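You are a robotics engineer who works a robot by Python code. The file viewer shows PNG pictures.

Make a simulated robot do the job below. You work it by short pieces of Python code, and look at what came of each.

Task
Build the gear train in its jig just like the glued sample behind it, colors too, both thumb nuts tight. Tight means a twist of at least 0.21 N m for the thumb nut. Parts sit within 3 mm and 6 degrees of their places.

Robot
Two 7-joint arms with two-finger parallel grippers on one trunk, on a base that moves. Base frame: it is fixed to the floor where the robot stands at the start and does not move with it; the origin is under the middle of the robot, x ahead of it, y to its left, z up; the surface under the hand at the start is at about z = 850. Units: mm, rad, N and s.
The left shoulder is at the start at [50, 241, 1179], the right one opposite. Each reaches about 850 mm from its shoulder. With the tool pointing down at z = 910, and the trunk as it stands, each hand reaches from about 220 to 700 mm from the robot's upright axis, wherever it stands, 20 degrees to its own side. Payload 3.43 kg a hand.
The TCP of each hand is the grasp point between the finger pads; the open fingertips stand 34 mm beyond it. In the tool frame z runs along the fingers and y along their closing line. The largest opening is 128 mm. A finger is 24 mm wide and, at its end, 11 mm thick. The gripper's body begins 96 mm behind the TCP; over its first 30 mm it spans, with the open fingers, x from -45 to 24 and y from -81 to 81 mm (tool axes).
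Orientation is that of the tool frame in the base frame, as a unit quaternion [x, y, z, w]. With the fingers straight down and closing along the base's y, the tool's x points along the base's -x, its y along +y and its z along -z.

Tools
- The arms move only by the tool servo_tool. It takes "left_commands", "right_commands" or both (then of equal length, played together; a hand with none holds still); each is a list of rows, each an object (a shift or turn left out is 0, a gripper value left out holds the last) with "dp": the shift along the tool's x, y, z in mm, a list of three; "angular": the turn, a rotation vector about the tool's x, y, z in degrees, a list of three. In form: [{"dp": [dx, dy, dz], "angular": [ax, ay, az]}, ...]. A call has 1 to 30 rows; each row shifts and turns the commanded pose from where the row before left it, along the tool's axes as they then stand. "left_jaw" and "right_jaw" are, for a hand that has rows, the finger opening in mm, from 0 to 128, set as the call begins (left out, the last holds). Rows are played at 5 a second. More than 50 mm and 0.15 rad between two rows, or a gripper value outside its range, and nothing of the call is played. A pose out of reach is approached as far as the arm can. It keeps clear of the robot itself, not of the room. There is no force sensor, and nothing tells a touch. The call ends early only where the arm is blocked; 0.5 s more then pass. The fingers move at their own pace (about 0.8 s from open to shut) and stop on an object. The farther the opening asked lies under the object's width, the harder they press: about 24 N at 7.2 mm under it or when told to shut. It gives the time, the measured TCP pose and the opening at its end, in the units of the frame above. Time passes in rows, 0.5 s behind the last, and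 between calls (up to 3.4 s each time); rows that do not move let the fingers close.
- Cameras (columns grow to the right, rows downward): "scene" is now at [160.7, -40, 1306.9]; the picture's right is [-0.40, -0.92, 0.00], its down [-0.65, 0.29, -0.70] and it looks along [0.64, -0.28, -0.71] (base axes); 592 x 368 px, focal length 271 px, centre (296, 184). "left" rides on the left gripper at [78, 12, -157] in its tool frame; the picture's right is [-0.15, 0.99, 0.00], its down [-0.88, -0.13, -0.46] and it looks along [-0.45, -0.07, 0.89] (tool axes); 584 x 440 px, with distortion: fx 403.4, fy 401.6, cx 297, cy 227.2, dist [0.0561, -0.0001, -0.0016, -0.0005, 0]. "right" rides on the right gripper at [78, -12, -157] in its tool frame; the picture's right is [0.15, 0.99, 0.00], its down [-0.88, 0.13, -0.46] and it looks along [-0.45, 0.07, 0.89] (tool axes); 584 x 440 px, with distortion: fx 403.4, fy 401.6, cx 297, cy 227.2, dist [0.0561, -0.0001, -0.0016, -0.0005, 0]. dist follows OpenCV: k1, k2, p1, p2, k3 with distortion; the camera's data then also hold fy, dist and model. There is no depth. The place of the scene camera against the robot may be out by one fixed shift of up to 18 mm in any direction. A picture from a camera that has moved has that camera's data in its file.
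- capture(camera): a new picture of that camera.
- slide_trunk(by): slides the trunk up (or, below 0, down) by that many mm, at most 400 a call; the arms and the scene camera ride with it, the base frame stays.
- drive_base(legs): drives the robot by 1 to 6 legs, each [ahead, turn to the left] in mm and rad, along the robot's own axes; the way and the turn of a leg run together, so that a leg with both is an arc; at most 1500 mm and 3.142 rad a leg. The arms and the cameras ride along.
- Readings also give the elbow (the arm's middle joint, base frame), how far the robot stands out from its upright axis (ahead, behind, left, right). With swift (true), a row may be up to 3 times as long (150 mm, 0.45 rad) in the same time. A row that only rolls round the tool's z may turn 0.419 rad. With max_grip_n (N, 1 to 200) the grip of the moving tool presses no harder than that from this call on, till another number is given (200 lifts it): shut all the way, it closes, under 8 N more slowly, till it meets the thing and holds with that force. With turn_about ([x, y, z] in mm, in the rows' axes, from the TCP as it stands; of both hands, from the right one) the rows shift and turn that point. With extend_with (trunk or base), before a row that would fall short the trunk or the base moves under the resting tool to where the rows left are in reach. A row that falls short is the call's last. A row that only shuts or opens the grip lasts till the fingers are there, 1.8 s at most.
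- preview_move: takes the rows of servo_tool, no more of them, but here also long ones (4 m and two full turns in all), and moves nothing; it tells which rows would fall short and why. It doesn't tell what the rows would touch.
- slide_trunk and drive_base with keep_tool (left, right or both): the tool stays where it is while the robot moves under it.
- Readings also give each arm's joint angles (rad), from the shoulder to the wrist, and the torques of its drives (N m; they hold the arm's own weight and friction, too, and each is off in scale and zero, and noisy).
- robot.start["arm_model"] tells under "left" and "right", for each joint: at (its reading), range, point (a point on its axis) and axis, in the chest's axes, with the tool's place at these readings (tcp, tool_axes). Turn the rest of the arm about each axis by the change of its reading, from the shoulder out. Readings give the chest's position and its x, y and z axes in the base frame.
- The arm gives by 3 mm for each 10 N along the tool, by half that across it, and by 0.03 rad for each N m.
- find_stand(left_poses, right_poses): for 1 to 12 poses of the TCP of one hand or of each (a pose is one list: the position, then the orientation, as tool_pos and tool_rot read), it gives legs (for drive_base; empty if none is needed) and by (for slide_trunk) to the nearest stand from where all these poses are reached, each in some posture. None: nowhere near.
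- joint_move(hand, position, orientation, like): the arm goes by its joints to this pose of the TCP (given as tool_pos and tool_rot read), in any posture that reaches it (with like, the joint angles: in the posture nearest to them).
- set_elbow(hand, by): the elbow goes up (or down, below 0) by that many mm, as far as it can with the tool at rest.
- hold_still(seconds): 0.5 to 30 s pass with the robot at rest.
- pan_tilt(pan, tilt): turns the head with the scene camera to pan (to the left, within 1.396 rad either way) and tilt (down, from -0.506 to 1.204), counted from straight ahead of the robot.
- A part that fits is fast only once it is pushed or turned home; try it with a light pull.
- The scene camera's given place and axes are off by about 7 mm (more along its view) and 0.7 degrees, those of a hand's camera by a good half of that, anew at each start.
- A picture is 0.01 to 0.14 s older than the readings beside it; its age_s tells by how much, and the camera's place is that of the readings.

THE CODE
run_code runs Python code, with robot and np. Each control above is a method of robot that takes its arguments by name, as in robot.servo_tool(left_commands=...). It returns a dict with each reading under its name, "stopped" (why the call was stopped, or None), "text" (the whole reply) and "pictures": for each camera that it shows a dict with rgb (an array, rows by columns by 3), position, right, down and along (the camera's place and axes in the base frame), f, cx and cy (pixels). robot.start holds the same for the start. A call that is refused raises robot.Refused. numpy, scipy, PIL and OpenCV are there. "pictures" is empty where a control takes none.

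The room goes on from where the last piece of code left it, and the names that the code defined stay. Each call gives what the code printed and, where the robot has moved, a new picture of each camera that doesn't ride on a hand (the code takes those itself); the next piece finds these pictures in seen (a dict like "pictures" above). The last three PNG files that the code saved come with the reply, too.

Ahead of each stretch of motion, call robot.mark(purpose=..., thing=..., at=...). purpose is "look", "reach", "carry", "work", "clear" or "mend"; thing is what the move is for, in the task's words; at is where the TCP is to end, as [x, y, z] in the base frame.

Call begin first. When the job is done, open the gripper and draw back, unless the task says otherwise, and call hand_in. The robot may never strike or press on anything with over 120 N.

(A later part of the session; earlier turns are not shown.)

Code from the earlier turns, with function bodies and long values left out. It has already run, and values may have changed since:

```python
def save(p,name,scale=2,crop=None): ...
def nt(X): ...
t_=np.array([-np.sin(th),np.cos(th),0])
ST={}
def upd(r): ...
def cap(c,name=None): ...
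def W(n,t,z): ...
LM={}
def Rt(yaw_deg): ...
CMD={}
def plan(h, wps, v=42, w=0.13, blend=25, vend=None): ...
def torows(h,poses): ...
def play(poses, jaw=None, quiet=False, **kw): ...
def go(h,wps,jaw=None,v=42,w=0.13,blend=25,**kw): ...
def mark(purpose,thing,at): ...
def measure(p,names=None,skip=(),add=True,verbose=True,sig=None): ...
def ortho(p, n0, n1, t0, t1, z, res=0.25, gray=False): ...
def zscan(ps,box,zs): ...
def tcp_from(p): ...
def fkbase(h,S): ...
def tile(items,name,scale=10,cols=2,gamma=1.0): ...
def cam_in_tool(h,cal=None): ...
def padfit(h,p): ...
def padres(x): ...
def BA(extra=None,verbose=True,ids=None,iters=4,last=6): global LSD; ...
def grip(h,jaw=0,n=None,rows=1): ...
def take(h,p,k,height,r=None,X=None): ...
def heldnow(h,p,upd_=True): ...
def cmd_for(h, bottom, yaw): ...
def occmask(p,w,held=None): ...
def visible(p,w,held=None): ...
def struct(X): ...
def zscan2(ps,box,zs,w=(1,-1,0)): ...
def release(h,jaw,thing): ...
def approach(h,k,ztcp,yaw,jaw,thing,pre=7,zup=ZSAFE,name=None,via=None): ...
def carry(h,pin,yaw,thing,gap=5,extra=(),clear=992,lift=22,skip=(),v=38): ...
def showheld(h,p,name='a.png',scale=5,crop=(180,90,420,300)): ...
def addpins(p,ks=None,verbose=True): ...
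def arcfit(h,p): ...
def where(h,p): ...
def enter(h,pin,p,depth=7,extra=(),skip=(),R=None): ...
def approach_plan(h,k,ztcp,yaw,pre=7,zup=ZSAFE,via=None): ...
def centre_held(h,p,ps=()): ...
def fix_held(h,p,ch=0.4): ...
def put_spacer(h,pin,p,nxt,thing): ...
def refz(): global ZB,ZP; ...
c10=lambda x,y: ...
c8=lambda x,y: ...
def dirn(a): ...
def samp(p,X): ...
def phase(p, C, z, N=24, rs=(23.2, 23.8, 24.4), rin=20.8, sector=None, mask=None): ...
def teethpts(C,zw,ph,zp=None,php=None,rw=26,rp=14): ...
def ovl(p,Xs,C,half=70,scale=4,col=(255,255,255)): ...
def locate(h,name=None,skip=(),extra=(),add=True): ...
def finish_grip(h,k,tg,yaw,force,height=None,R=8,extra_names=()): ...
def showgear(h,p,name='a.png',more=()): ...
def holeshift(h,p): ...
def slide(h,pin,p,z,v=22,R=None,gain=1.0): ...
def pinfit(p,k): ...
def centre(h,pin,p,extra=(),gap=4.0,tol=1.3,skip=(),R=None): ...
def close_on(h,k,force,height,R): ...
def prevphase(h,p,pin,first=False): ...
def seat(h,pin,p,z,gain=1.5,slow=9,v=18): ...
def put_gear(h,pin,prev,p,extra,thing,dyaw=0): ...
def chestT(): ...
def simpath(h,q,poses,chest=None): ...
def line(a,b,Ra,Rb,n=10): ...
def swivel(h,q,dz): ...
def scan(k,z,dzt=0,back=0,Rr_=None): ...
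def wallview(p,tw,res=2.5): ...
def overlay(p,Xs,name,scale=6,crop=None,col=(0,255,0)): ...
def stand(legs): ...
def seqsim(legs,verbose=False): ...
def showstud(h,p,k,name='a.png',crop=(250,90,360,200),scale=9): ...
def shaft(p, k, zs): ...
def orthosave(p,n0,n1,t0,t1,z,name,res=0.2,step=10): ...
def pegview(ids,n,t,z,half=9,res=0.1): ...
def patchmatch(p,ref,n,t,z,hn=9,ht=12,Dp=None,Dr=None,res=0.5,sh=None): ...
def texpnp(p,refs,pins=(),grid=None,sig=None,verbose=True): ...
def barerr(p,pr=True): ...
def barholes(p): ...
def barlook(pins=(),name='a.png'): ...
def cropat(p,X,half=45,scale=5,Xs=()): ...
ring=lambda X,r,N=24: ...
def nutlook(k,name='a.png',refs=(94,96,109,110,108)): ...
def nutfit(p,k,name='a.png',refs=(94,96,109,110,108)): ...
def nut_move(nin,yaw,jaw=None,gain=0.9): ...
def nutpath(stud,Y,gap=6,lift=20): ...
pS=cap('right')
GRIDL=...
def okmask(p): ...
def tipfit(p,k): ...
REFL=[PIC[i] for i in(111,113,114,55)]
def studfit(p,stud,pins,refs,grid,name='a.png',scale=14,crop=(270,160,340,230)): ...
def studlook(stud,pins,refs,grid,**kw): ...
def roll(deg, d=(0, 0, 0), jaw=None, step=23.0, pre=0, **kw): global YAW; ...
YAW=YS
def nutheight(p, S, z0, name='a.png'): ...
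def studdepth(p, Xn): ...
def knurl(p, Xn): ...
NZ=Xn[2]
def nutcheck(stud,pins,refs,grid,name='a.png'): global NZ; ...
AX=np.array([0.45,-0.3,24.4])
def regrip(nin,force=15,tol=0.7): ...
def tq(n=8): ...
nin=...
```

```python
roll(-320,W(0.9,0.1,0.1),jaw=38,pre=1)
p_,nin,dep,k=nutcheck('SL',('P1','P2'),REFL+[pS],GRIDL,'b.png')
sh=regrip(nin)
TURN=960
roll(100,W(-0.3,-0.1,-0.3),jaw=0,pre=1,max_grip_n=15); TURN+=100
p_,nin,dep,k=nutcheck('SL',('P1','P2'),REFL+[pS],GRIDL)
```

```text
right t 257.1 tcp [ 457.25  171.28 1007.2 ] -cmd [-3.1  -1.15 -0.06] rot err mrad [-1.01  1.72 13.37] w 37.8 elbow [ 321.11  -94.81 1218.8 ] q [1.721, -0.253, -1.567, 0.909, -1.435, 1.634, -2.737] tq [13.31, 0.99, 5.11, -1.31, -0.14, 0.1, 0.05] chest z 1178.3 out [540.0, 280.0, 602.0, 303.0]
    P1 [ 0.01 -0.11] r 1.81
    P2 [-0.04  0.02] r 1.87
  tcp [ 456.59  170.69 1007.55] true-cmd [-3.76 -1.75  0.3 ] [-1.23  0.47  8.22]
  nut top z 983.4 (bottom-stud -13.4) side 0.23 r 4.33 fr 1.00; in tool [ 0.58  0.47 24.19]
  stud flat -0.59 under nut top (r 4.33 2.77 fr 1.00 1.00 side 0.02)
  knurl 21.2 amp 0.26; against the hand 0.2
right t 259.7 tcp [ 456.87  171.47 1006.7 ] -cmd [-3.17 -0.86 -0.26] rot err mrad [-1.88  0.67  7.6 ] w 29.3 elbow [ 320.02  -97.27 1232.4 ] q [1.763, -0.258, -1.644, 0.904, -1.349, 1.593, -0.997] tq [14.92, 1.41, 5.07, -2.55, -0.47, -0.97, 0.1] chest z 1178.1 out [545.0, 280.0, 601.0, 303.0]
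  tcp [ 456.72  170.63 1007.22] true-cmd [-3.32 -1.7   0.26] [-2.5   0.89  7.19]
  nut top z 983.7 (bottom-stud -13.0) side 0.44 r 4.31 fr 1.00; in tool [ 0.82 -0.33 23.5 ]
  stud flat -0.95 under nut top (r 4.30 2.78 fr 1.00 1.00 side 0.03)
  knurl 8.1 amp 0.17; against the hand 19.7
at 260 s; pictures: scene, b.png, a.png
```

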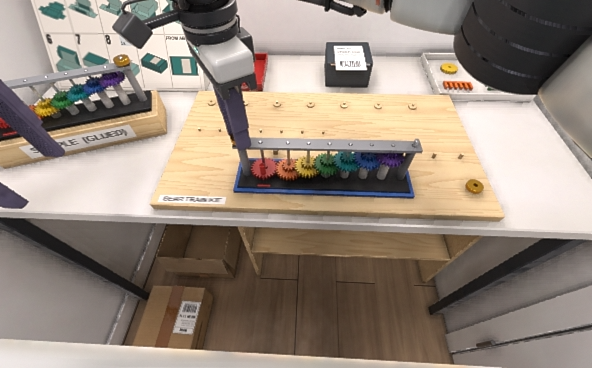

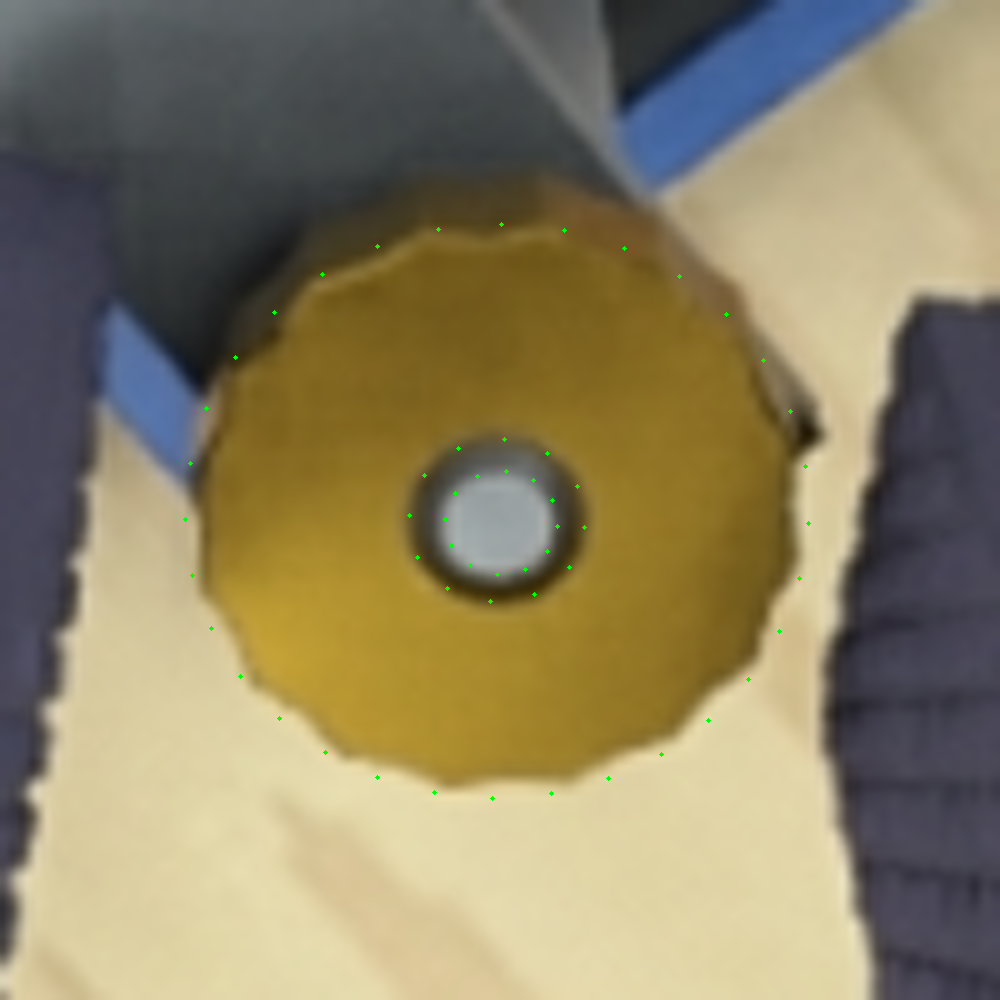

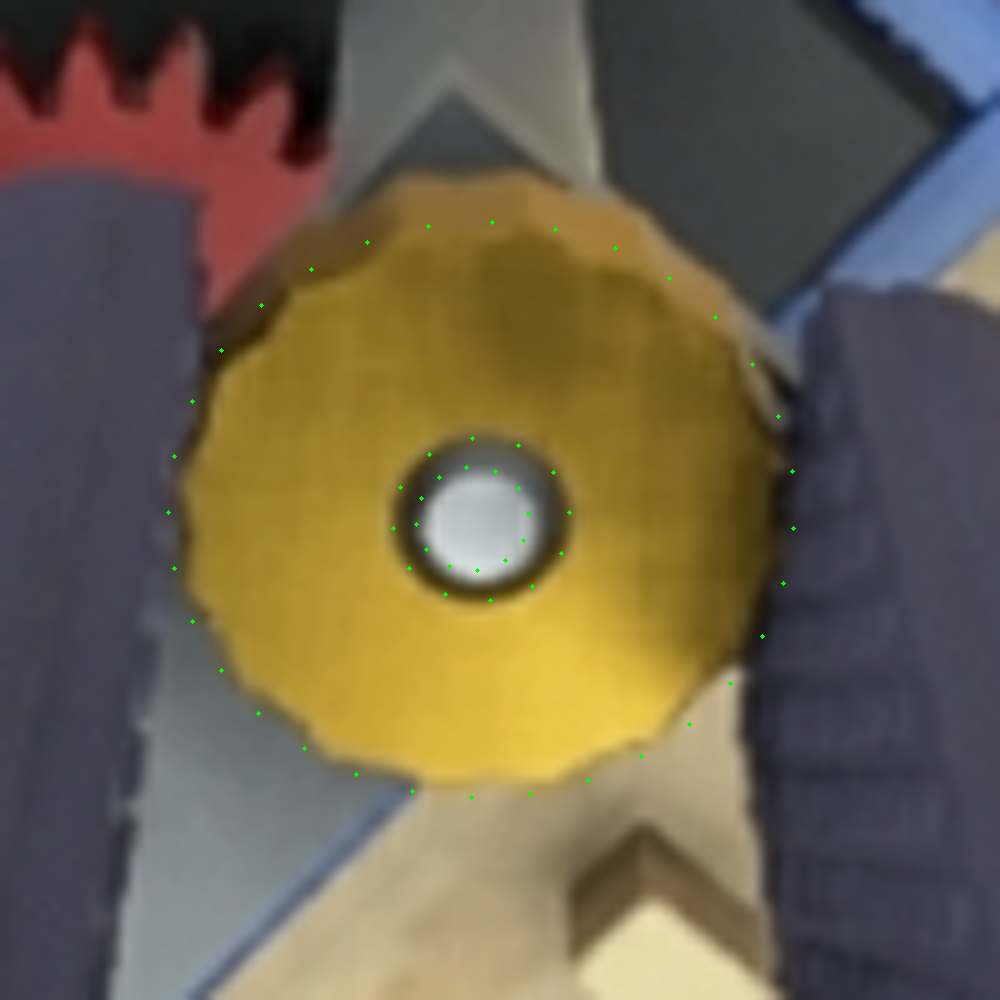

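```python
for i in range(4):
    roll(45,W(-0.1,0,-0.1)); TURN+=45
    p_,nin,dep,k=nutcheck('SL',('P1','P2'),REFL+[pS],GRIDL); T7=ST['right_joint torques'][6]; print('TURN',TURN,'T7',T7)
    if T7>0.19: break
```

```text
right t 260.8 tcp [ 456.14  171.13 1006.9 ] -cmd [-3.8  -1.2   0.04] rot err mrad [-1.49  1.34  4.49] w 29.3 elbow [ 318.91  -93.21 1236.7 ] q [1.78, -0.257, -1.676, 0.909, -1.312, 1.574, -0.213] tq [14.21, 2.33, 4.93, -2.8, -0.5, -0.41, 0.01] chest z 1178.1 out [546.0, 280.0, 602.0, 303.0]
    P1 [0.41 0.18] r 1.73
    P2 [0.27 0.25] r 1.72
  tcp [ 456.41  170.16 1007.13] true-cmd [-3.53 -2.17  0.27] [-0.72  0.64  4.85]
  nut top z 983.7 (bottom-stud -13.0) side 0.18 r 4.33 fr 0.88; in tool [ 0.78 -0.39 23.4 ]
  stud flat -1.05 under nut top (r 4.33 2.74 fr 0.88 0.90 side -0.06)
  knurl 3.6 amp 0.09; against the hand 15.3
TURN 1105 T7 0.01
right t 262.3 tcp [ 456.02  171.2  1006.7 ] -cmd [-3.83 -1.14 -0.06] rot err mrad [-1.72  3.61 10.97] w 29.3 elbow [ 314.73  -94.26 1240.9 ] q [1.803, -0.255, -1.712, 0.915, -1.271, 1.553, 0.565] tq [16.17, 3.8, 6.03, -2.34, -0.17, 0.51, 0.01] chest z 1178.1 out [559.0, 280.0, 602.0, 303.0]
  tcp [ 455.97  169.81 1006.88] true-cmd [-3.88 -2.52  0.13] [1.23 1.04 7.64]
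  nut top z 982.5 (bottom-stud -14.2) side 0.70 r 4.31 fr 1.00; in tool [ 0.41 -0.24 24.38]
  stud flat -1.18 under nut top (r 4.34 2.77 fr 1.00 1.00 side 0.02)
  knurl 10.9 amp 0.22; against the hand 0.0
TURN 1150 T7 0.01
right t 263.3 tcp [ 456.11  171.23 1006.6 ] -cmd [-3.63 -1.11 -0.06] rot err mrad [1.89 2.1  6.  ] w 29.3 elbow [ 314.53  -95.9  1249.8 ] q [1.826, -0.258, -1.756, 0.915, -1.218, 1.527, 1.344] tq [15.39, 3.62, 5.03, -3.7, -0.76, 0.02, 0.08] chest z 1178.1 out [577.0, 280.0, 602.0, 303.0]
    P1 [ 0.72 -0.06] r 1.95
    P2 [0.67 0.23] r 1.80
  tcp [ 455.81  170.2  1006.33] true-cmd [-3.94 -2.13 -0.33] [3.93 3.27 7.43]
  nut top z 982.4 (bottom-stud -14.3) side 0.40 r 4.28 fr 1.00; in tool [ 0.57 -0.29 23.9 ]
  stud flat -1.20 under nut top (r 4.28 2.83 fr 1.00 1.00 side 0.05)
  knurl 9.7 amp 0.20; against the hand 21.3
TURN 1195 T7 0.08
right t 264.2 tcp [ 456.15  171.45 1006.7 ] -cmd [-3.5  -0.88  0.14] rot err mrad [-1.22  2.55  9.19] w 29.3 elbow [ 312.85  -92.66 1255.4 ] q [1.855, -0.271, -1.808, 0.906, -1.161, 1.504, 2.115] tq [15.83, 3.75, 4.6, -3.99, -0.71, -0.09, 0.04] chest z 1178.1 out [553.0, 280.0, 602.0, 303.0]
    P1 [ 0.42 -0.17] r 1.90
    P2 [ 0.32 -0.1 ] r 1.82
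  tcp [ 455.78  170.86 1007.  ] true-cmd [-3.87 -1.48  0.44] [-2.87  1.66  9.01]
  nut top z 982.2 (bottom-stud -14.5) side 0.02 r 4.42 fr 1.00; in tool [ 0.28 -0.19 24.76]
  stud flat -1.57 under nut top (r 4.42 2.75 fr 1.00 0.98 side 0.01)
  knurl 12.9 amp 0.30; against the hand 1.9
TURN 1240 T7 0.04
at 264 s; pictures: scene, a.png
```

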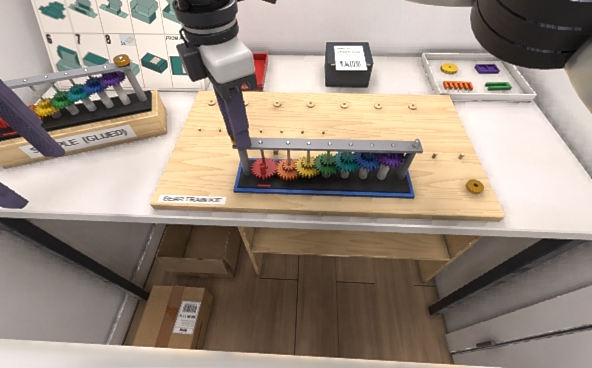

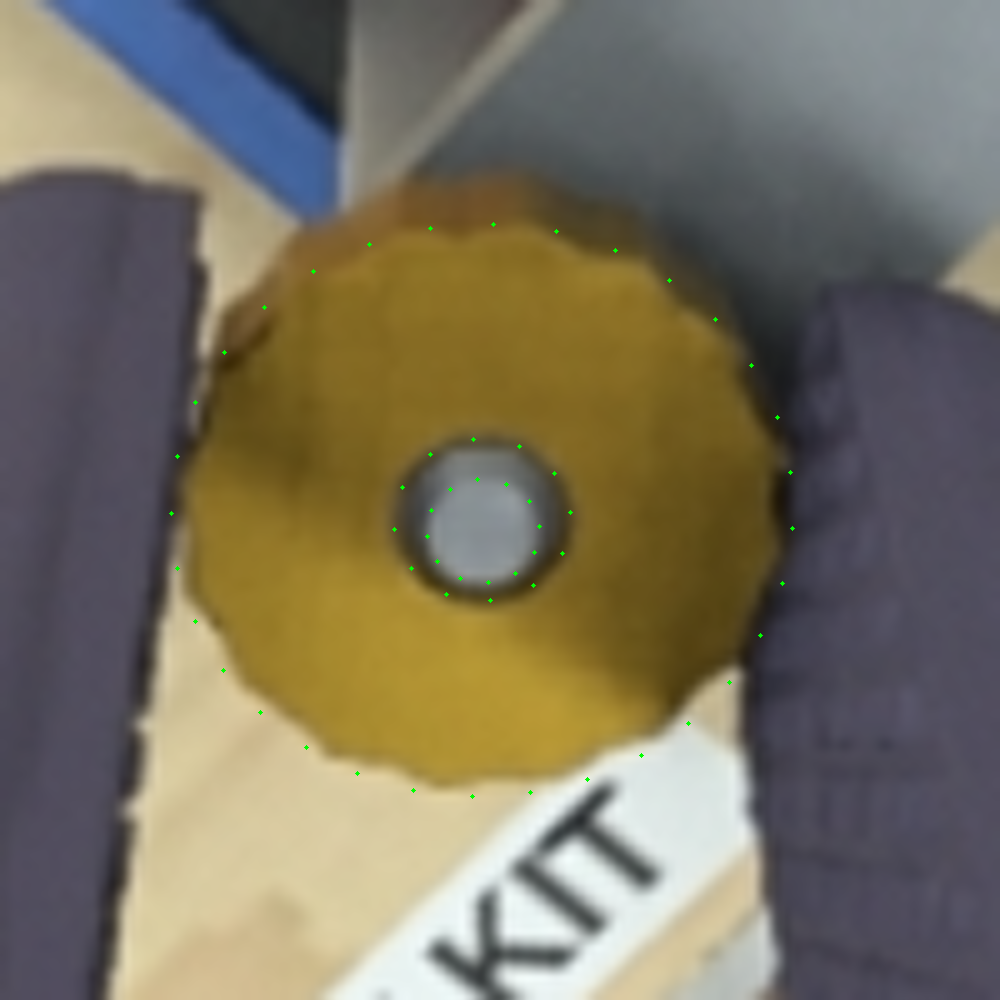

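```python
roll(40,W(-0.1,0,-0.2)); TURN+=40
p_,nin,dep,k=nutcheck('SL',('P1','P2'),REFL+[pS],GRIDL); T7=ST['right_joint torques'][6]; print('TURN',TURN,'T7',T7)
pl_=cap('left'); sc=cap('scene'); save(sc,'b.png',8,(190,100,310,200))
```

```text
right t 265.1 tcp [ 456.27  171.38 1006.5 ] -cmd [-3.27 -0.95  0.14] rot err mrad [2.54 3.09 6.05] w 29.3 elbow [ 309.57  -90.99 1265.7 ] q [1.901, -0.279, -1.894, 0.909, -1.059, 1.457, 2.793] tq [15.35, 3.32, 4.64, -3.71, -0.21, -0.11, 0.04] chest z 1178.1 out [545.0, 280.0, 602.0, 304.0]
    P1 [ 0.42 -0.27] r 1.80
  tcp [ 456.06  170.89 1006.98] true-cmd [-3.48 -1.45  0.63] [0.41 4.36 8.36]
  nut top z 982.5 (bottom-stud -14.2) side 0.08 r 4.35 fr 0.96; in tool [ 0.35 -0.24 24.43]
  stud flat -1.53 under nut top (r 4.34 2.75 fr 0.96 0.85 side -0.04)
  knurl 16.1 amp 0.23; against the hand 0.2
TURN 1280 T7 0.04
at 265 s; pictures: scene, a.png, b.png
```

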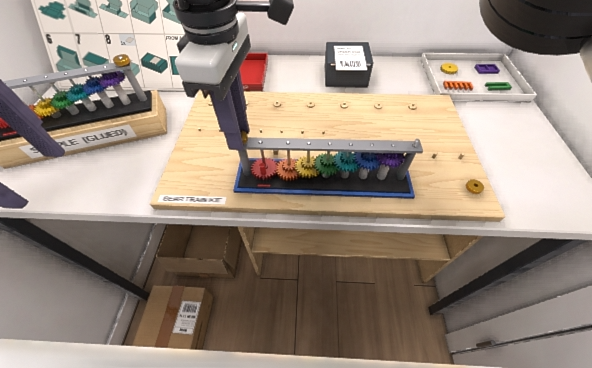

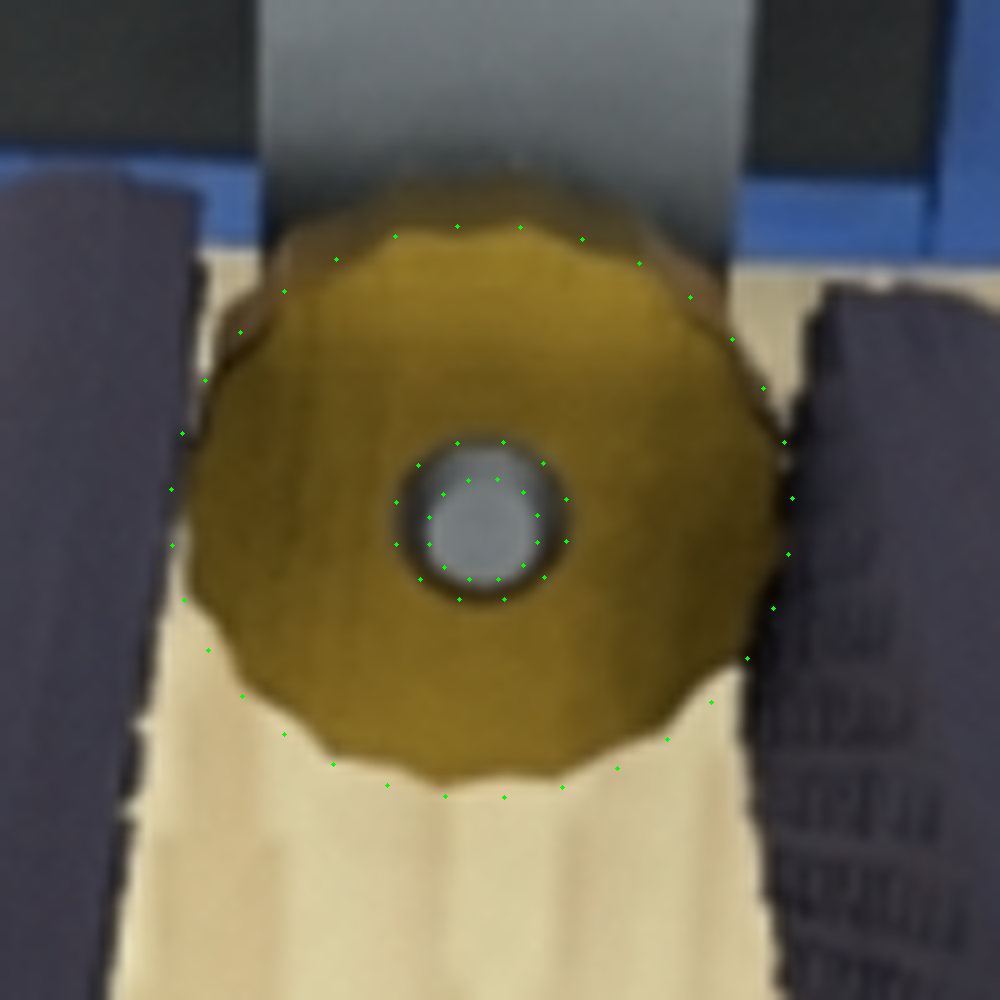

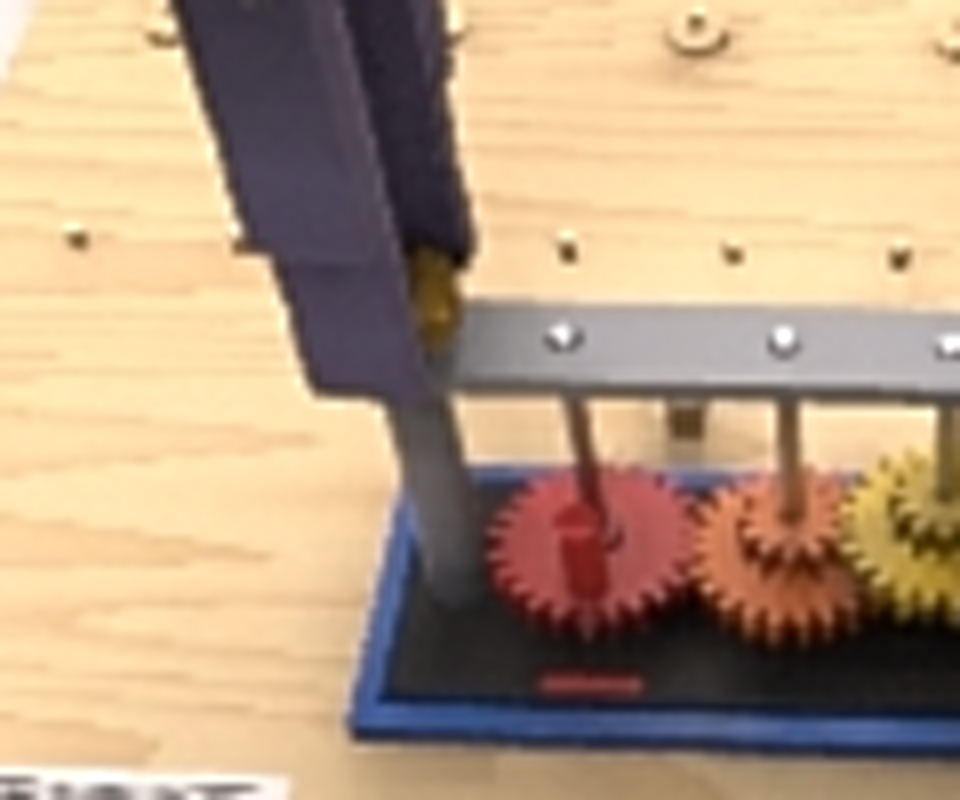

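```python
roll(-320,W(0.9,0.1,0.0),jaw=38,pre=1)
p_,nin,dep,k=nutcheck('SL',('P1','P2'),REFL+[pS],GRIDL,'b.png')
sh=regrip(nin)
for i,a in enumerate((80,55,55,55)):
    if i==0: roll(a,W(-0.3,-0.1,-0.2),jaw=0,pre=1,max_grip_n=15)
    else: roll(a,W(-0.15,0,-0.2))
    TURN+=a; p_,nin,dep,k=nutcheck('SL',('P1','P2'),REFL+[pS],GRIDL); T7=ST['right_joint torques'][6]; print('TURN',TURN,'T7',T7)
    if T7>0.17: break
```

```text
right t 269.2 tcp [ 456.81  171.66 1008.6 ] -cmd [-3.64 -0.77  2.24] rot err mrad [0.71 2.74 5.13] w 37.9 elbow [ 321.92  -97.6  1221.  ] q [1.719, -0.257, -1.564, 0.897, -1.435, 1.637, -2.737] tq [13.93, 0.99, 4.79, -0.52, -0.03, -0.02, 0.06] chest z 1178.1 out [541.0, 280.0, 602.0, 303.0]
    P1 [0.14 0.01] r 1.81
    P2 [-0.02  0.18] r 1.85
  tcp [ 456.88  171.7  1007.79] true-cmd [-3.56 -0.73  1.43] [-0.78  3.74  3.72]
  nut top z 982.4 (bottom-stud -14.4) side 0.23 r 4.36 fr 1.00; in tool [ 1.29 -0.08 25.41]
  stud flat -1.71 under nut top (r 4.36 2.75 fr 1.00 1.00 side 0.01)
  knurl 17.0 amp 0.25; against the hand 18.7
right t 270.3 tcp [ 458.36  171.43 1007.4 ] -cmd [-1.44 -0.65  1.04] rot err mrad [ 1.01 -1.72  7.08] w 37.9 elbow [ 320.74  -98.19 1221.2 ] q [1.719, -0.248, -1.567, 0.918, -1.44, 1.63, -2.728] tq [13.52, 1.22, 5.05, -0.91, -0.08, -0.03, 0.05] chest z 1178.1 out [540.0, 280.0, 602.0, 303.0]
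right t 272.5 tcp [ 457.82  171.78 1006.9 ] -cmd [-1.67 -0.2   0.74] rot err mrad [0.33 1.97 5.79] w 28.8 elbow [ 322.52  -96.56 1225.6 ] q [1.738, -0.251, -1.604, 0.911, -1.395, 1.613, -1.339] tq [14.18, 2.18, 4.91, -0.86, -0.17, 0.02, 0.07] chest z 1178.1 out [536.0, 280.0, 602.0, 303.0]
    P2 [0.03 0.32] r 1.75
  tcp [ 457.    170.32 1006.39] true-cmd [-2.5  -1.66  0.23] [1.45 0.93 5.83]
  nut top z 983.7 (bottom-stud -13.1) side 0.23 r 4.31 fr 1.00; in tool [ 1.43 -0.4  22.71]
  stud flat -1.68 under nut top (r 4.28 2.76 fr 1.00 1.00 side 0.00)
  knurl 2.6 amp 0.39; against the hand 16.8
TURN 1360 T7 0.07
right t 273.7 tcp [ 456.9   170.43 1005.6 ] -cmd [-2.45 -1.55 -0.36] rot err mrad [-0.39  2.8   8.08] w 28.8 elbow [ 319.23  -96.79 1237.4 ] q [1.775, -0.253, -1.67, 0.913, -1.321, 1.574, -0.387] tq [13.85, 2.16, 5.0, -2.38, -0.48, -0.46, 0.04] chest z 1178.1 out [543.0, 280.0, 602.0, 303.0]
    P1 [0.36 0.2 ] r 1.77
    P2 [0.33 0.28] r 1.68
  tcp [ 456.52  169.92 1006.33] true-cmd [-2.83 -2.06  0.38] [0.94 0.14 7.4 ]
  nut top z 981.3 (bottom-stud -15.5) side 0.25 r 3.97 fr 0.73; in tool [ 1.1  -0.29 25.06]
  stud flat 0.54 under nut top (r 4.35 3.61 fr 0.75 0.69 side -0.08)
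  knurl 17.7 amp 0.36; against the hand 19.2
TURN 1415 T7 0.04
right t 274.8 tcp [ 457.54  172.32 1005.2 ] -cmd [-1.65  0.34 -0.56] rot err mrad [ 2.75  3.53 15.2 ] w 29.1 elbow [ 319.3   -92.46 1242.9 ] q [1.798, -0.258, -1.714, 0.908, -1.271, 1.55, 0.555] tq [13.82, 1.76, 4.79, -2.57, -0.23, 0.03, 0.32] chest z 1178.1 out [559.0, 280.0, 602.0, 303.0]
  tcp [ 457.27  170.39 1006.35] true-cmd [-1.93 -1.59  0.59] [ 3.43  2.66 15.18]
  nut top z 981.0 (bottom-stud -15.7) side 0.89 r 4.35 fr 1.00; in tool [-0.96 -0.24 25.31]
  stud flat -1.91 under nut top (r 4.36 2.80 fr 1.00 1.00 side 0.04)
  knurl 2.6 amp 0.24; against the hand 13.7
TURN 1470 T7 0.32
at 275 s; pictures: scene, b.png, a.png
```

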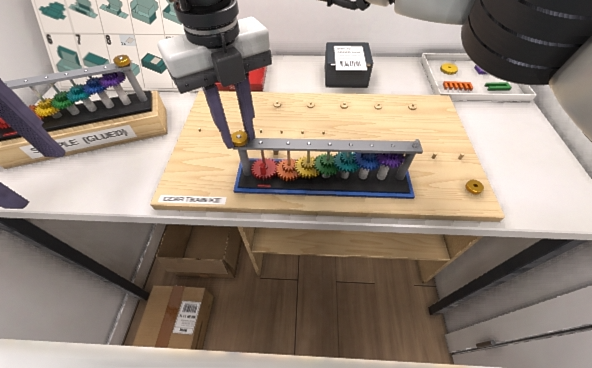

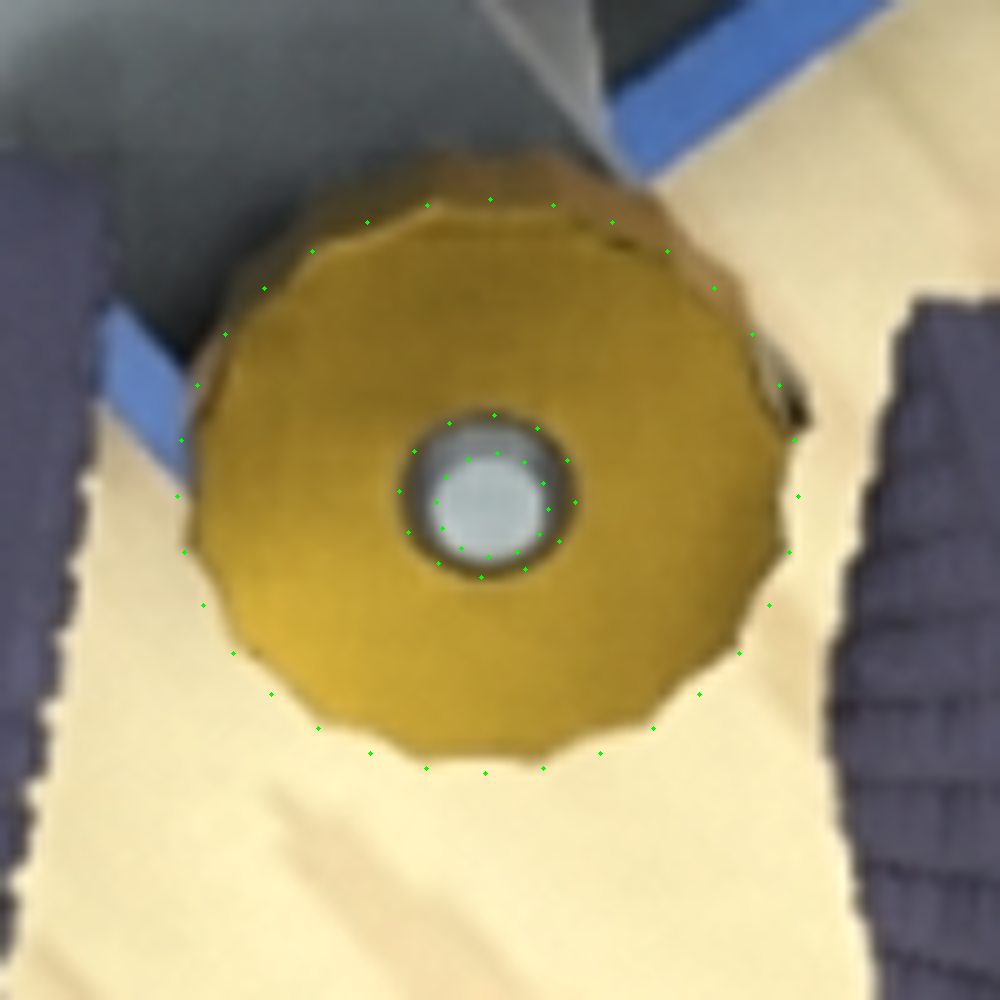

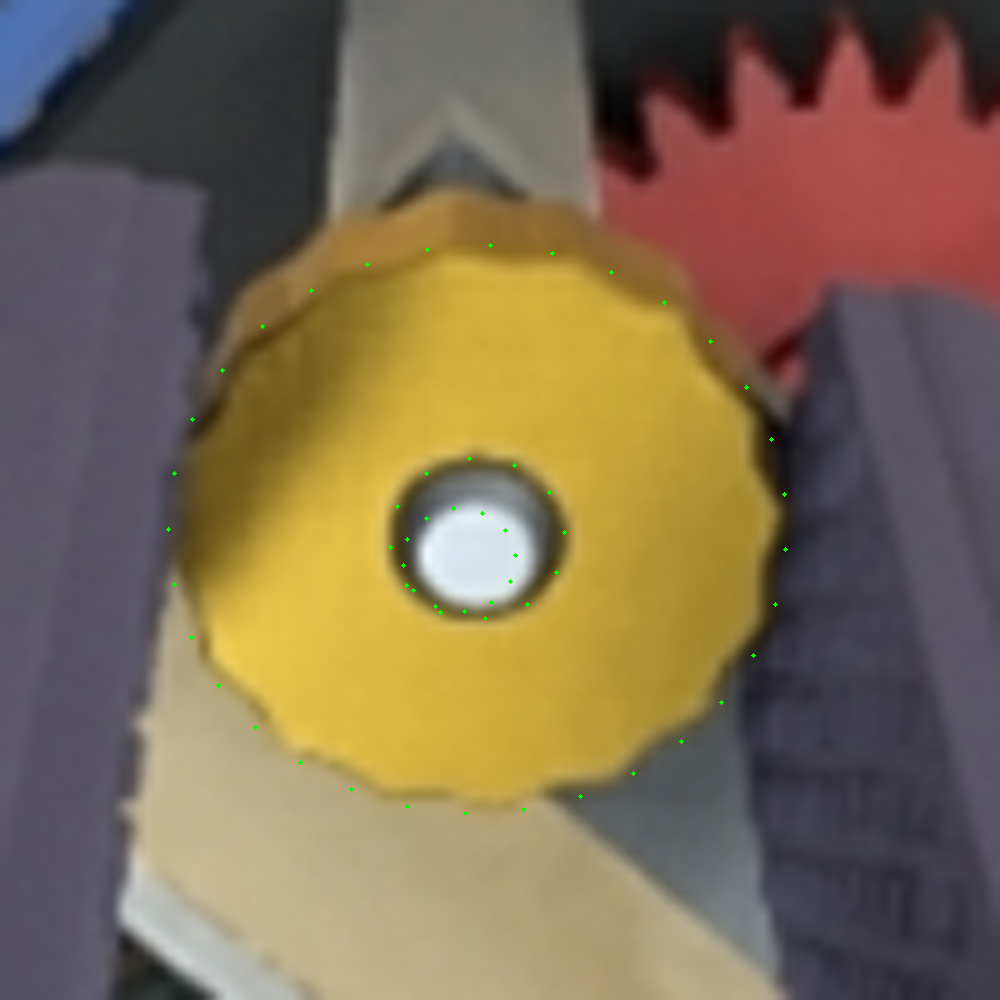

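```python
roll(14,(0,0,0),jaw=0,pre=2,max_grip_n=24); TURN+=14
p_,nin,dep,k=nutcheck('SL',('P1','P2'),REFL+[pS],GRIDL); T7=ST['right_joint torques'][6]; print('TURN',TURN,'T7',T7)
```

```text
right t 276.0 tcp [ 457.45  172.29 1005.1 ] -cmd [-1.75  0.31 -0.66] rot err mrad [-1.27  3.79 16.54] w 29.1 elbow [ 319.61  -93.41 1241.5 ] q [1.805, -0.264, -1.726, 0.899, -1.257, 1.548, 0.796] tq [14.23, 2.43, 4.52, -1.72, 0.14, -0.08, 0.29] chest z 1178.1 out [572.0, 280.0, 602.0, 303.0]
    P2 [0.62 0.25] r 1.83
  tcp [ 456.87  170.41 1006.02] true-cmd [-2.33 -1.57  0.27] [-1.85  2.44 14.76]
  nut top z 982.4 (bottom-stud -14.3) side 0.51 r 4.34 fr 1.00; in tool [-0.18 -0.3  23.6 ]
  stud flat -1.90 under nut top (r 4.31 2.76 fr 1.00 1.00 side 0.05)
  knurl 20.0 amp 0.31; against the hand 0.2
TURN 1484 T7 0.29
at 276 s; pictures: scene, a.png
```

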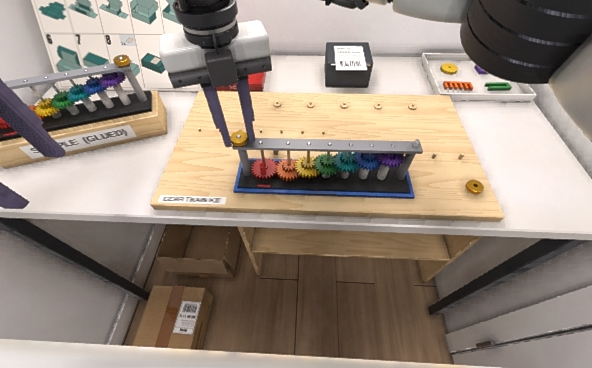

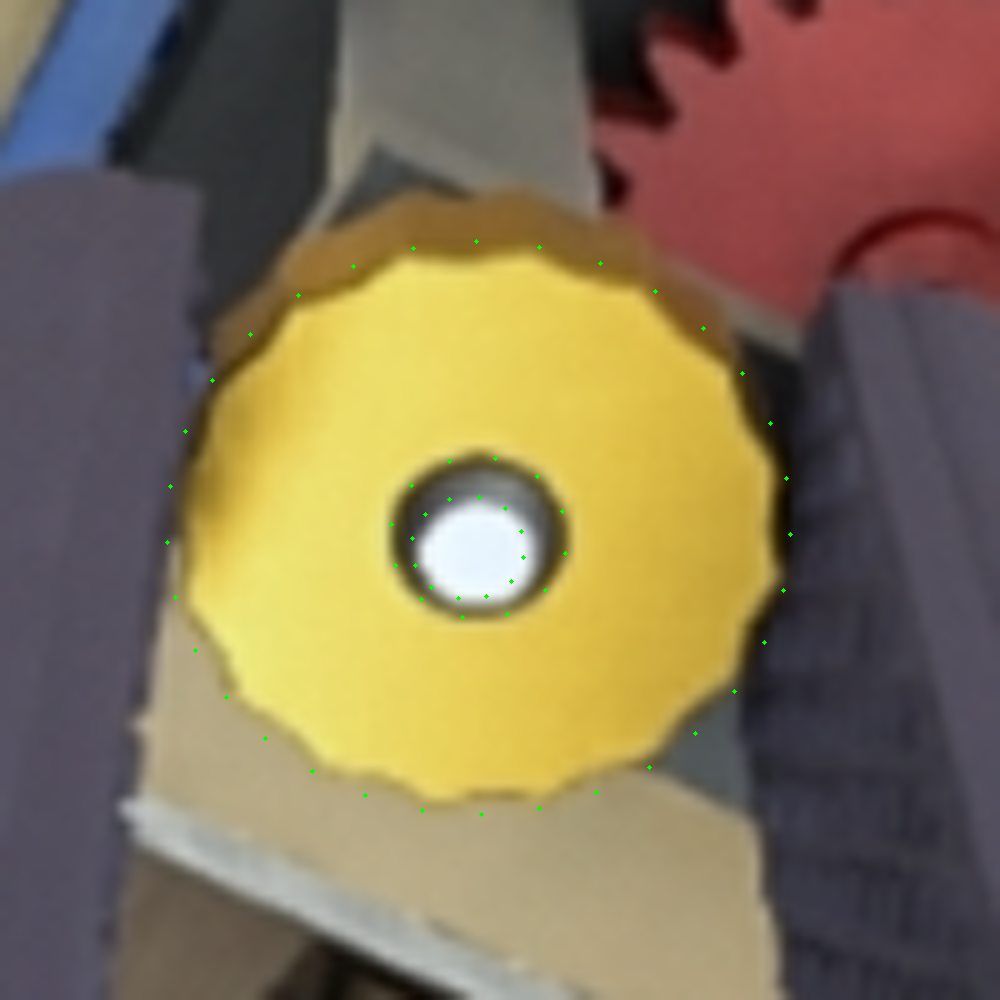

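```python
r=robot.preview_move(right_commands=[{}]); print([k for k in r.keys()])
for i in range(4):
    upd(robot.hold_still(seconds=0.5)); print(ST['t'],ST['right_joint torques'],ST['right_joint angles'][6],ST['right_width'])
```

```text
['stopped', 'text', 'every row is in reach', 'pictures']
276.5 [13.45, 2.65, 5.0, -1.49, 0.03, -0.05, 0.15] 0.796 28.9
277.0 [13.68, 2.09, 5.03, -2.35, 0.0, 0.17, 0.03] 0.796 28.9
277.5 [13.62, 1.46, 4.5, -1.98, -0.08, 0.09, 0.14] 0.796 28.9
278.0 [13.89, 2.16, 5.08, -1.53, -0.08, -0.12, 0.13] 0.796 28.9
at 278 s; pictures: scene
```

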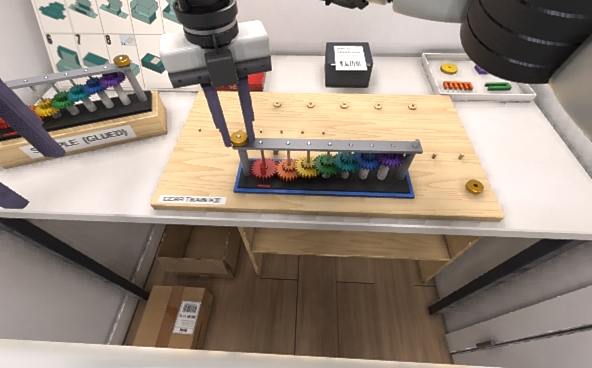

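```python
p_,nin,dep,k0=nutcheck('SL',('P1','P2'),REFL+[pS],GRIDL,'b.png')
roll(24,(0,0,0),jaw=0,pre=1,max_grip_n=200,step=12); TURN+=24
p_,nin,dep,k=nutcheck('SL',('P1','P2'),REFL+[pS],GRIDL); T7=ST['right_joint torques'][6]; print('TURN',TURN,'T7',T7)
```

```text
P2 [0.66 0.2 ] r 1.79
  tcp [ 456.92  170.38 1005.99] true-cmd [-2.28 -1.6   0.24] [-1.84  3.09 12.2 ]
  nut top z 982.4 (bottom-stud -14.4) side 0.51 r 4.31 fr 1.00; in tool [-0.19 -0.28 23.63]
  stud flat -1.85 under nut top (r 4.31 2.77 fr 1.00 1.00 side 0.03)
  knurl 19.8 amp 0.31; against the hand 0.1
right t 279.3 tcp [ 457.67  171.94 1005.  ] -cmd [-1.53 -0.04 -0.76] rot err mrad [-2.44  3.75 14.87] w 28.7 elbow [ 315.76  -96.13 1248.5 ] q [1.819, -0.264, -1.751, 0.902, -1.23, 1.534, 1.213] tq [13.82, 2.43, 4.72, -1.47, 0.04, -0.11, 0.21] chest z 1178.1 out [579.0, 280.0, 602.0, 303.0]
    P1 [1.06 0.03] r 1.87
    P2 [1.03 0.3 ] r 1.80
  tcp [ 457.21  170.33 1005.65] true-cmd [-1.99 -1.66 -0.11] [-1.21  5.17 13.22]
  nut top z 981.9 (bottom-stud -14.8) side 0.34 r 4.28 fr 1.00; in tool [-0.37 -0.28 23.71]
  stud flat -1.77 under nut top (r 4.29 2.79 fr 1.00 1.00 side 0.06)
  knurl 17.4 amp 0.26; against the hand 21.6
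TURN 1508 T7 0.21
at 279 s; pictures: scene, b.png, a.png
```

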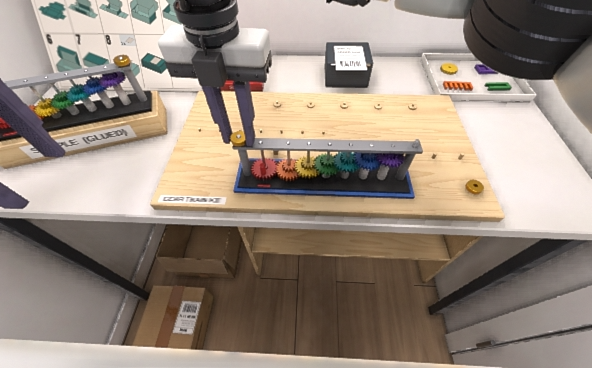

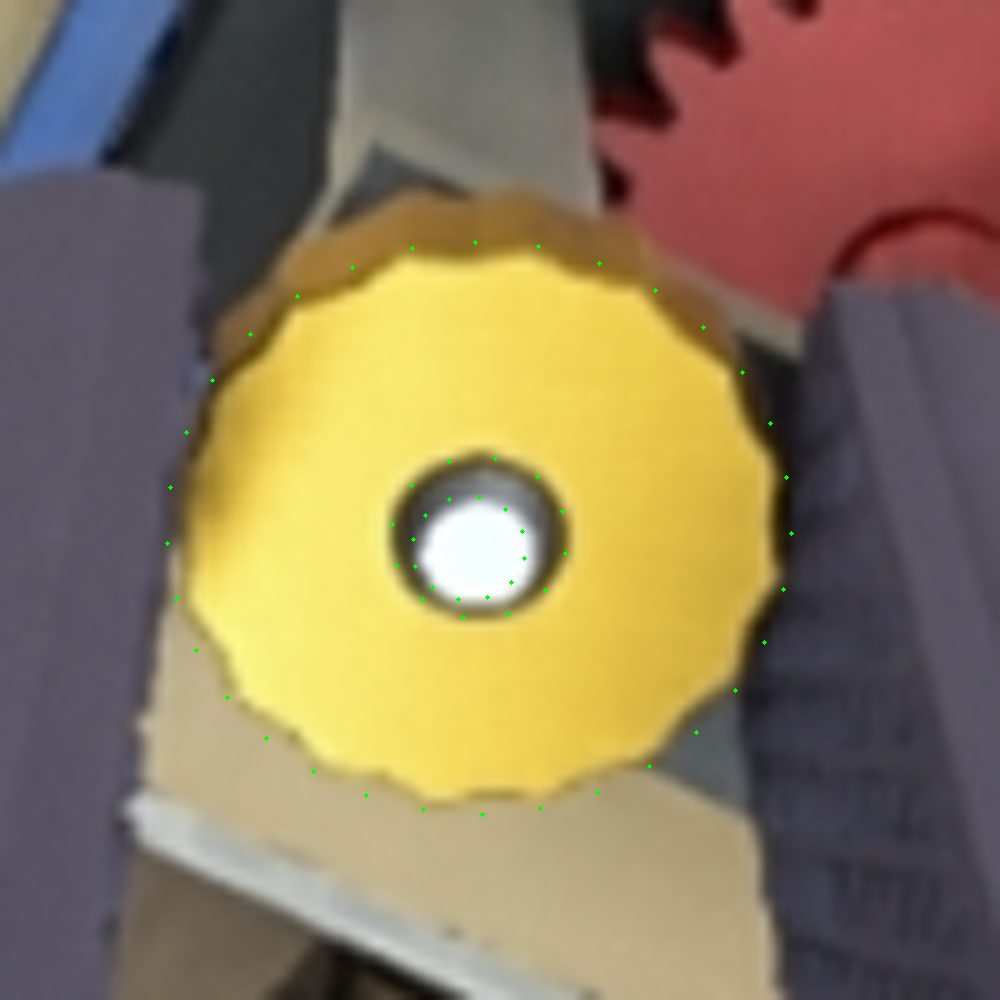

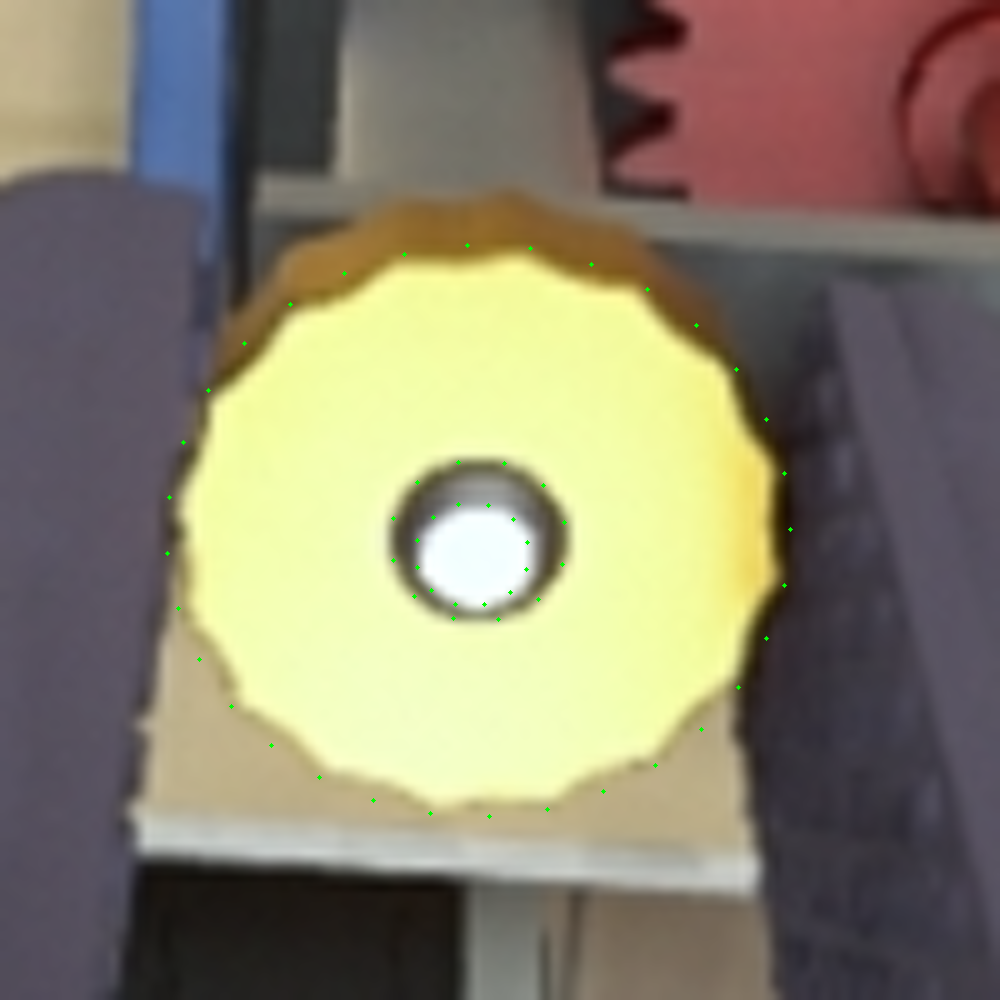

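```python
c0,R0=CMD['right']; play({'right':[(c0.copy(),Rt(YAW-11))]}); YAW-=11; TURN+=11
p_,nin,dep,k=nutcheck('SL',('P1','P2'),REFL+[pS],GRIDL); T7=ST['right_joint torques'][6]; print('TURN',TURN,'T7',T7)
```

```text
right t 279.9 tcp [ 457.38  171.85 1005.  ] -cmd [-1.82 -0.13 -0.76] rot err mrad [ 0.   0.  19.5] w 28.8 elbow [ 314.88  -95.36 1246.8 ] q [1.826, -0.264, -1.761, 0.908, -1.218, 1.525, 1.4] tq [13.85, 2.11, 4.47, -3.0, 0.0, -0.04, 0.35] chest z 1178.1 out [577.0, 280.0, 602.0, 303.0]
    P1 [ 0.81 -0.17] r 1.95
    P2 [ 0.72 -0.  ] r 1.83
  tcp [ 456.74  170.19 1005.95] true-cmd [-2.46 -1.8   0.2 ] [-1.1   1.88 18.14]
  nut top z 981.8 (bottom-stud -14.9) side 0.17 r 4.31 fr 1.00; in tool [-0.36 -0.28 24.11]
  stud flat -1.78 under nut top (r 4.31 2.81 fr 1.00 1.00 side 0.04)
  knurl 21.0 amp 0.30; against the hand 13.5
TURN 1519 T7 0.35
at 280 s; pictures: scene, a.png
```

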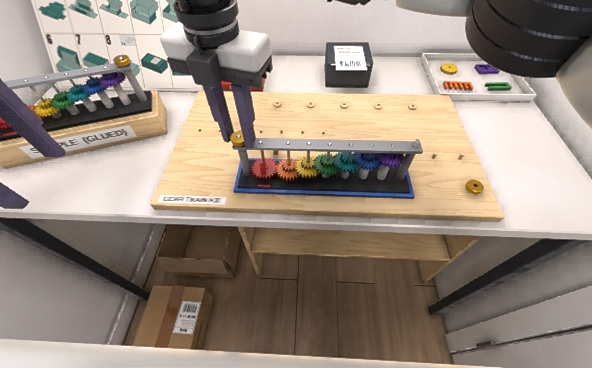

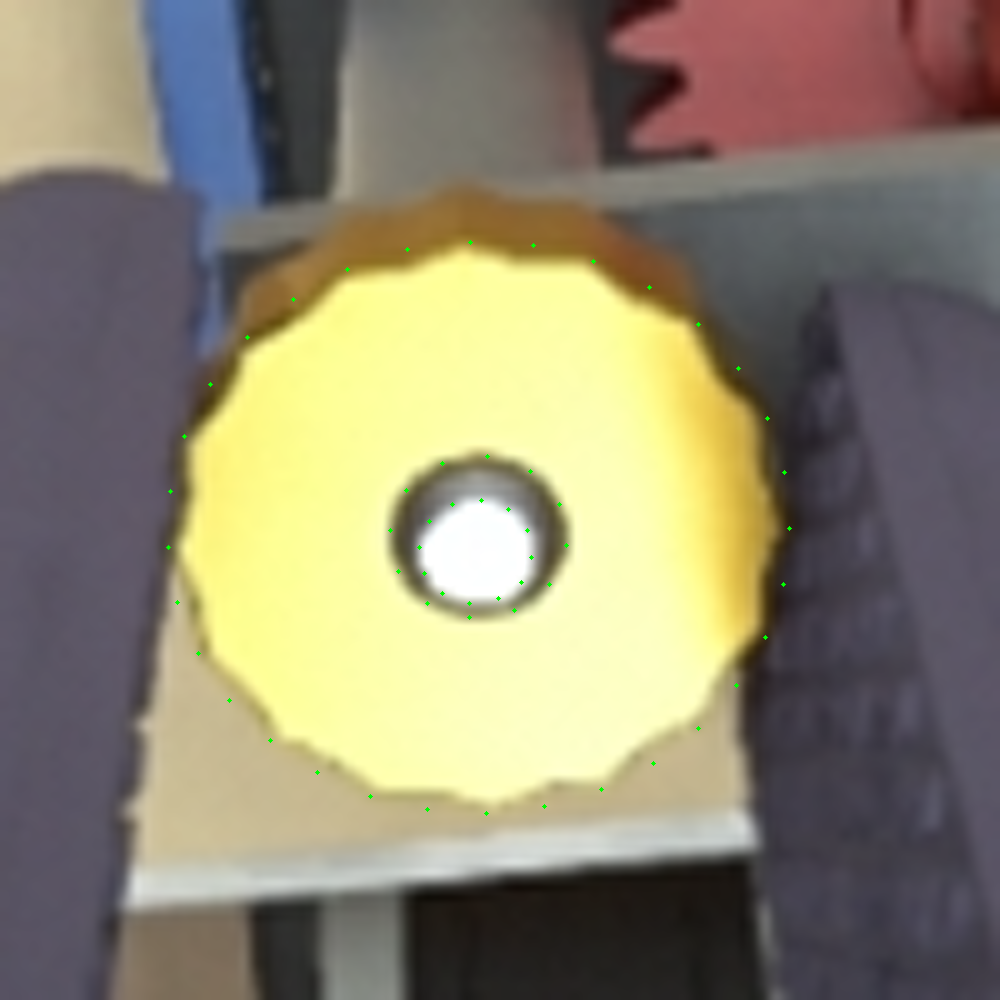

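```python
def planyaw(wps,v=42,w=14.0,blend=20):
    # wps: (pos,yaw deg); yaw is unwrapped, so that turns over 180 deg go the right way round
    Ps=[CMD['right'][0]]+[np.array(a,float) for a,b in wps]; Ys=[YAW]+[b for a,b in wps]; out=[]
    for i in range(len(wps)):
        n=int(abs(Ys[i+1]-Ys[i])//120)+1
        out+=[(Ps[i]+(Ps[i+1]-Ps[i])*(j+1)/n,Rt(Ys[i]+(Ys[i+1]-Ys[i])*(j+1)/n)) for j in range(n)]
    return plan('right',out,v=v,w=np.radians(w),blend=blend)
release('right',44,'thumb nut')
pE,S=studlook('SL',('P1','P2'),REFL+[pS],GRIDL); Xn,nin=nutheight(pE,S,NZ,'b.png'); knurl(pE,Xn)
print(YAW)
YN=-10; tgN=np.r_[LM['nut2'][:2],909.0]
mark('reach','thumb nut',tgN)
c0,R0=CMD['right']; off=W(0.3,0.0,1.3); c=tgN-off+[0,0,9]
w1=c0+[0,0,30]; w2=c+14*t_; w2[2]=1030
pl=planyaw([(w1,YAW),(w2,YN-12),(c+[0,0,40],YN),(c,YN)],w=16)
print([np.round(nt(a)).tolist() for a,b in pl]); rows=torows('right',pl); print([np.round(r['angular'],1).tolist() for r in rows])
sp=simpath('right',ST['right_joint angles'],pl); print([np.round(nt(e)).tolist() for q_,e in sp][-5:],np.round(sp[-1][0],2))
print(robot.preview_move(right_commands=rows)['text'])
```

```text
right t 280.4 tcp [ 457.38  171.85 1005.1 ] -cmd [-1.82 -0.13 -0.66] rot err mrad [ 1.96  2.03 11.26] w 43.9 elbow [ 314.17  -93.18 1250.  ] q [1.826, -0.264, -1.763, 0.908, -1.216, 1.525, 1.408] tq [14.01, 2.09, 4.75, -2.4, -0.04, -0.03, 0.04] chest z 1178.1 out [577.0, 280.0, 602.0, 303.0]
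    P2 [0.81 0.13] r 1.80
  tcp [ 456.77  170.14 1005.76] true-cmd [-2.43 -1.85  0.01] [0.21 2.78 9.51]
  nut top z 981.5 (bottom-stud -15.2) side 0.44 r 4.32 fr 1.00; in tool [-0.34 -0.24 24.24]
  knurl 19.0 amp 0.28; against the hand 11.9
-196
[[459.0, 171.0, 1026.0], [458.0, 142.0, 1035.0], [456.0, 103.0, 1035.0], [455.0, 64.0, 1034.0], [453.0, 26.0, 1034.0], [451.0, -13.0, 1033.0], [450.0, -52.0, 1033.0], [448.0, -91.0, 1032.0], [446.0, -129.0, 1032.0], [445.0, -168.0, 1031.0], [443.0, -207.0, 1031.0], [442.0, -245.0, 1029.0], [441.0, -261.0, 999.0], [441.0, -268.0, 958.0], [441.0, -269.0, 929.0], [441.0, -269.0, 917.0]]
[[0.0, 0.0, 0.0], [0.0, 0.0, -12.3], [0.0, 0.0, -15.8], [0.0, 0.0, -15.8], [0.0, 0.0, -15.8], [0.0, 0.0, -15.8], [0.0, 0.0, -15.8], [0.0, 0.0, -15.8], [0.0, 0.0, -15.8], [0.0, 0.0, -15.8], [0.0, 0.0, -15.8], [0.0, 0.0, -15.8], [0.0, 0.0, -8.8], [0.0, 0.0, -6.7], [0.0, 0.0, -0.2], [0.0, 0.0, 0.0]]
[[216.0, -438.0, 1220.0], [206.0, -446.0, 1208.0], [202.0, -450.0, 1194.0], [203.0, -451.0, 1185.0], [203.0, -450.0, 1181.0]] [ 1.6   1.04 -1.69  1.76 -1.57  1.48 -2.25]
every row is in reach
at 280 s; pictures: scene, b.png
```

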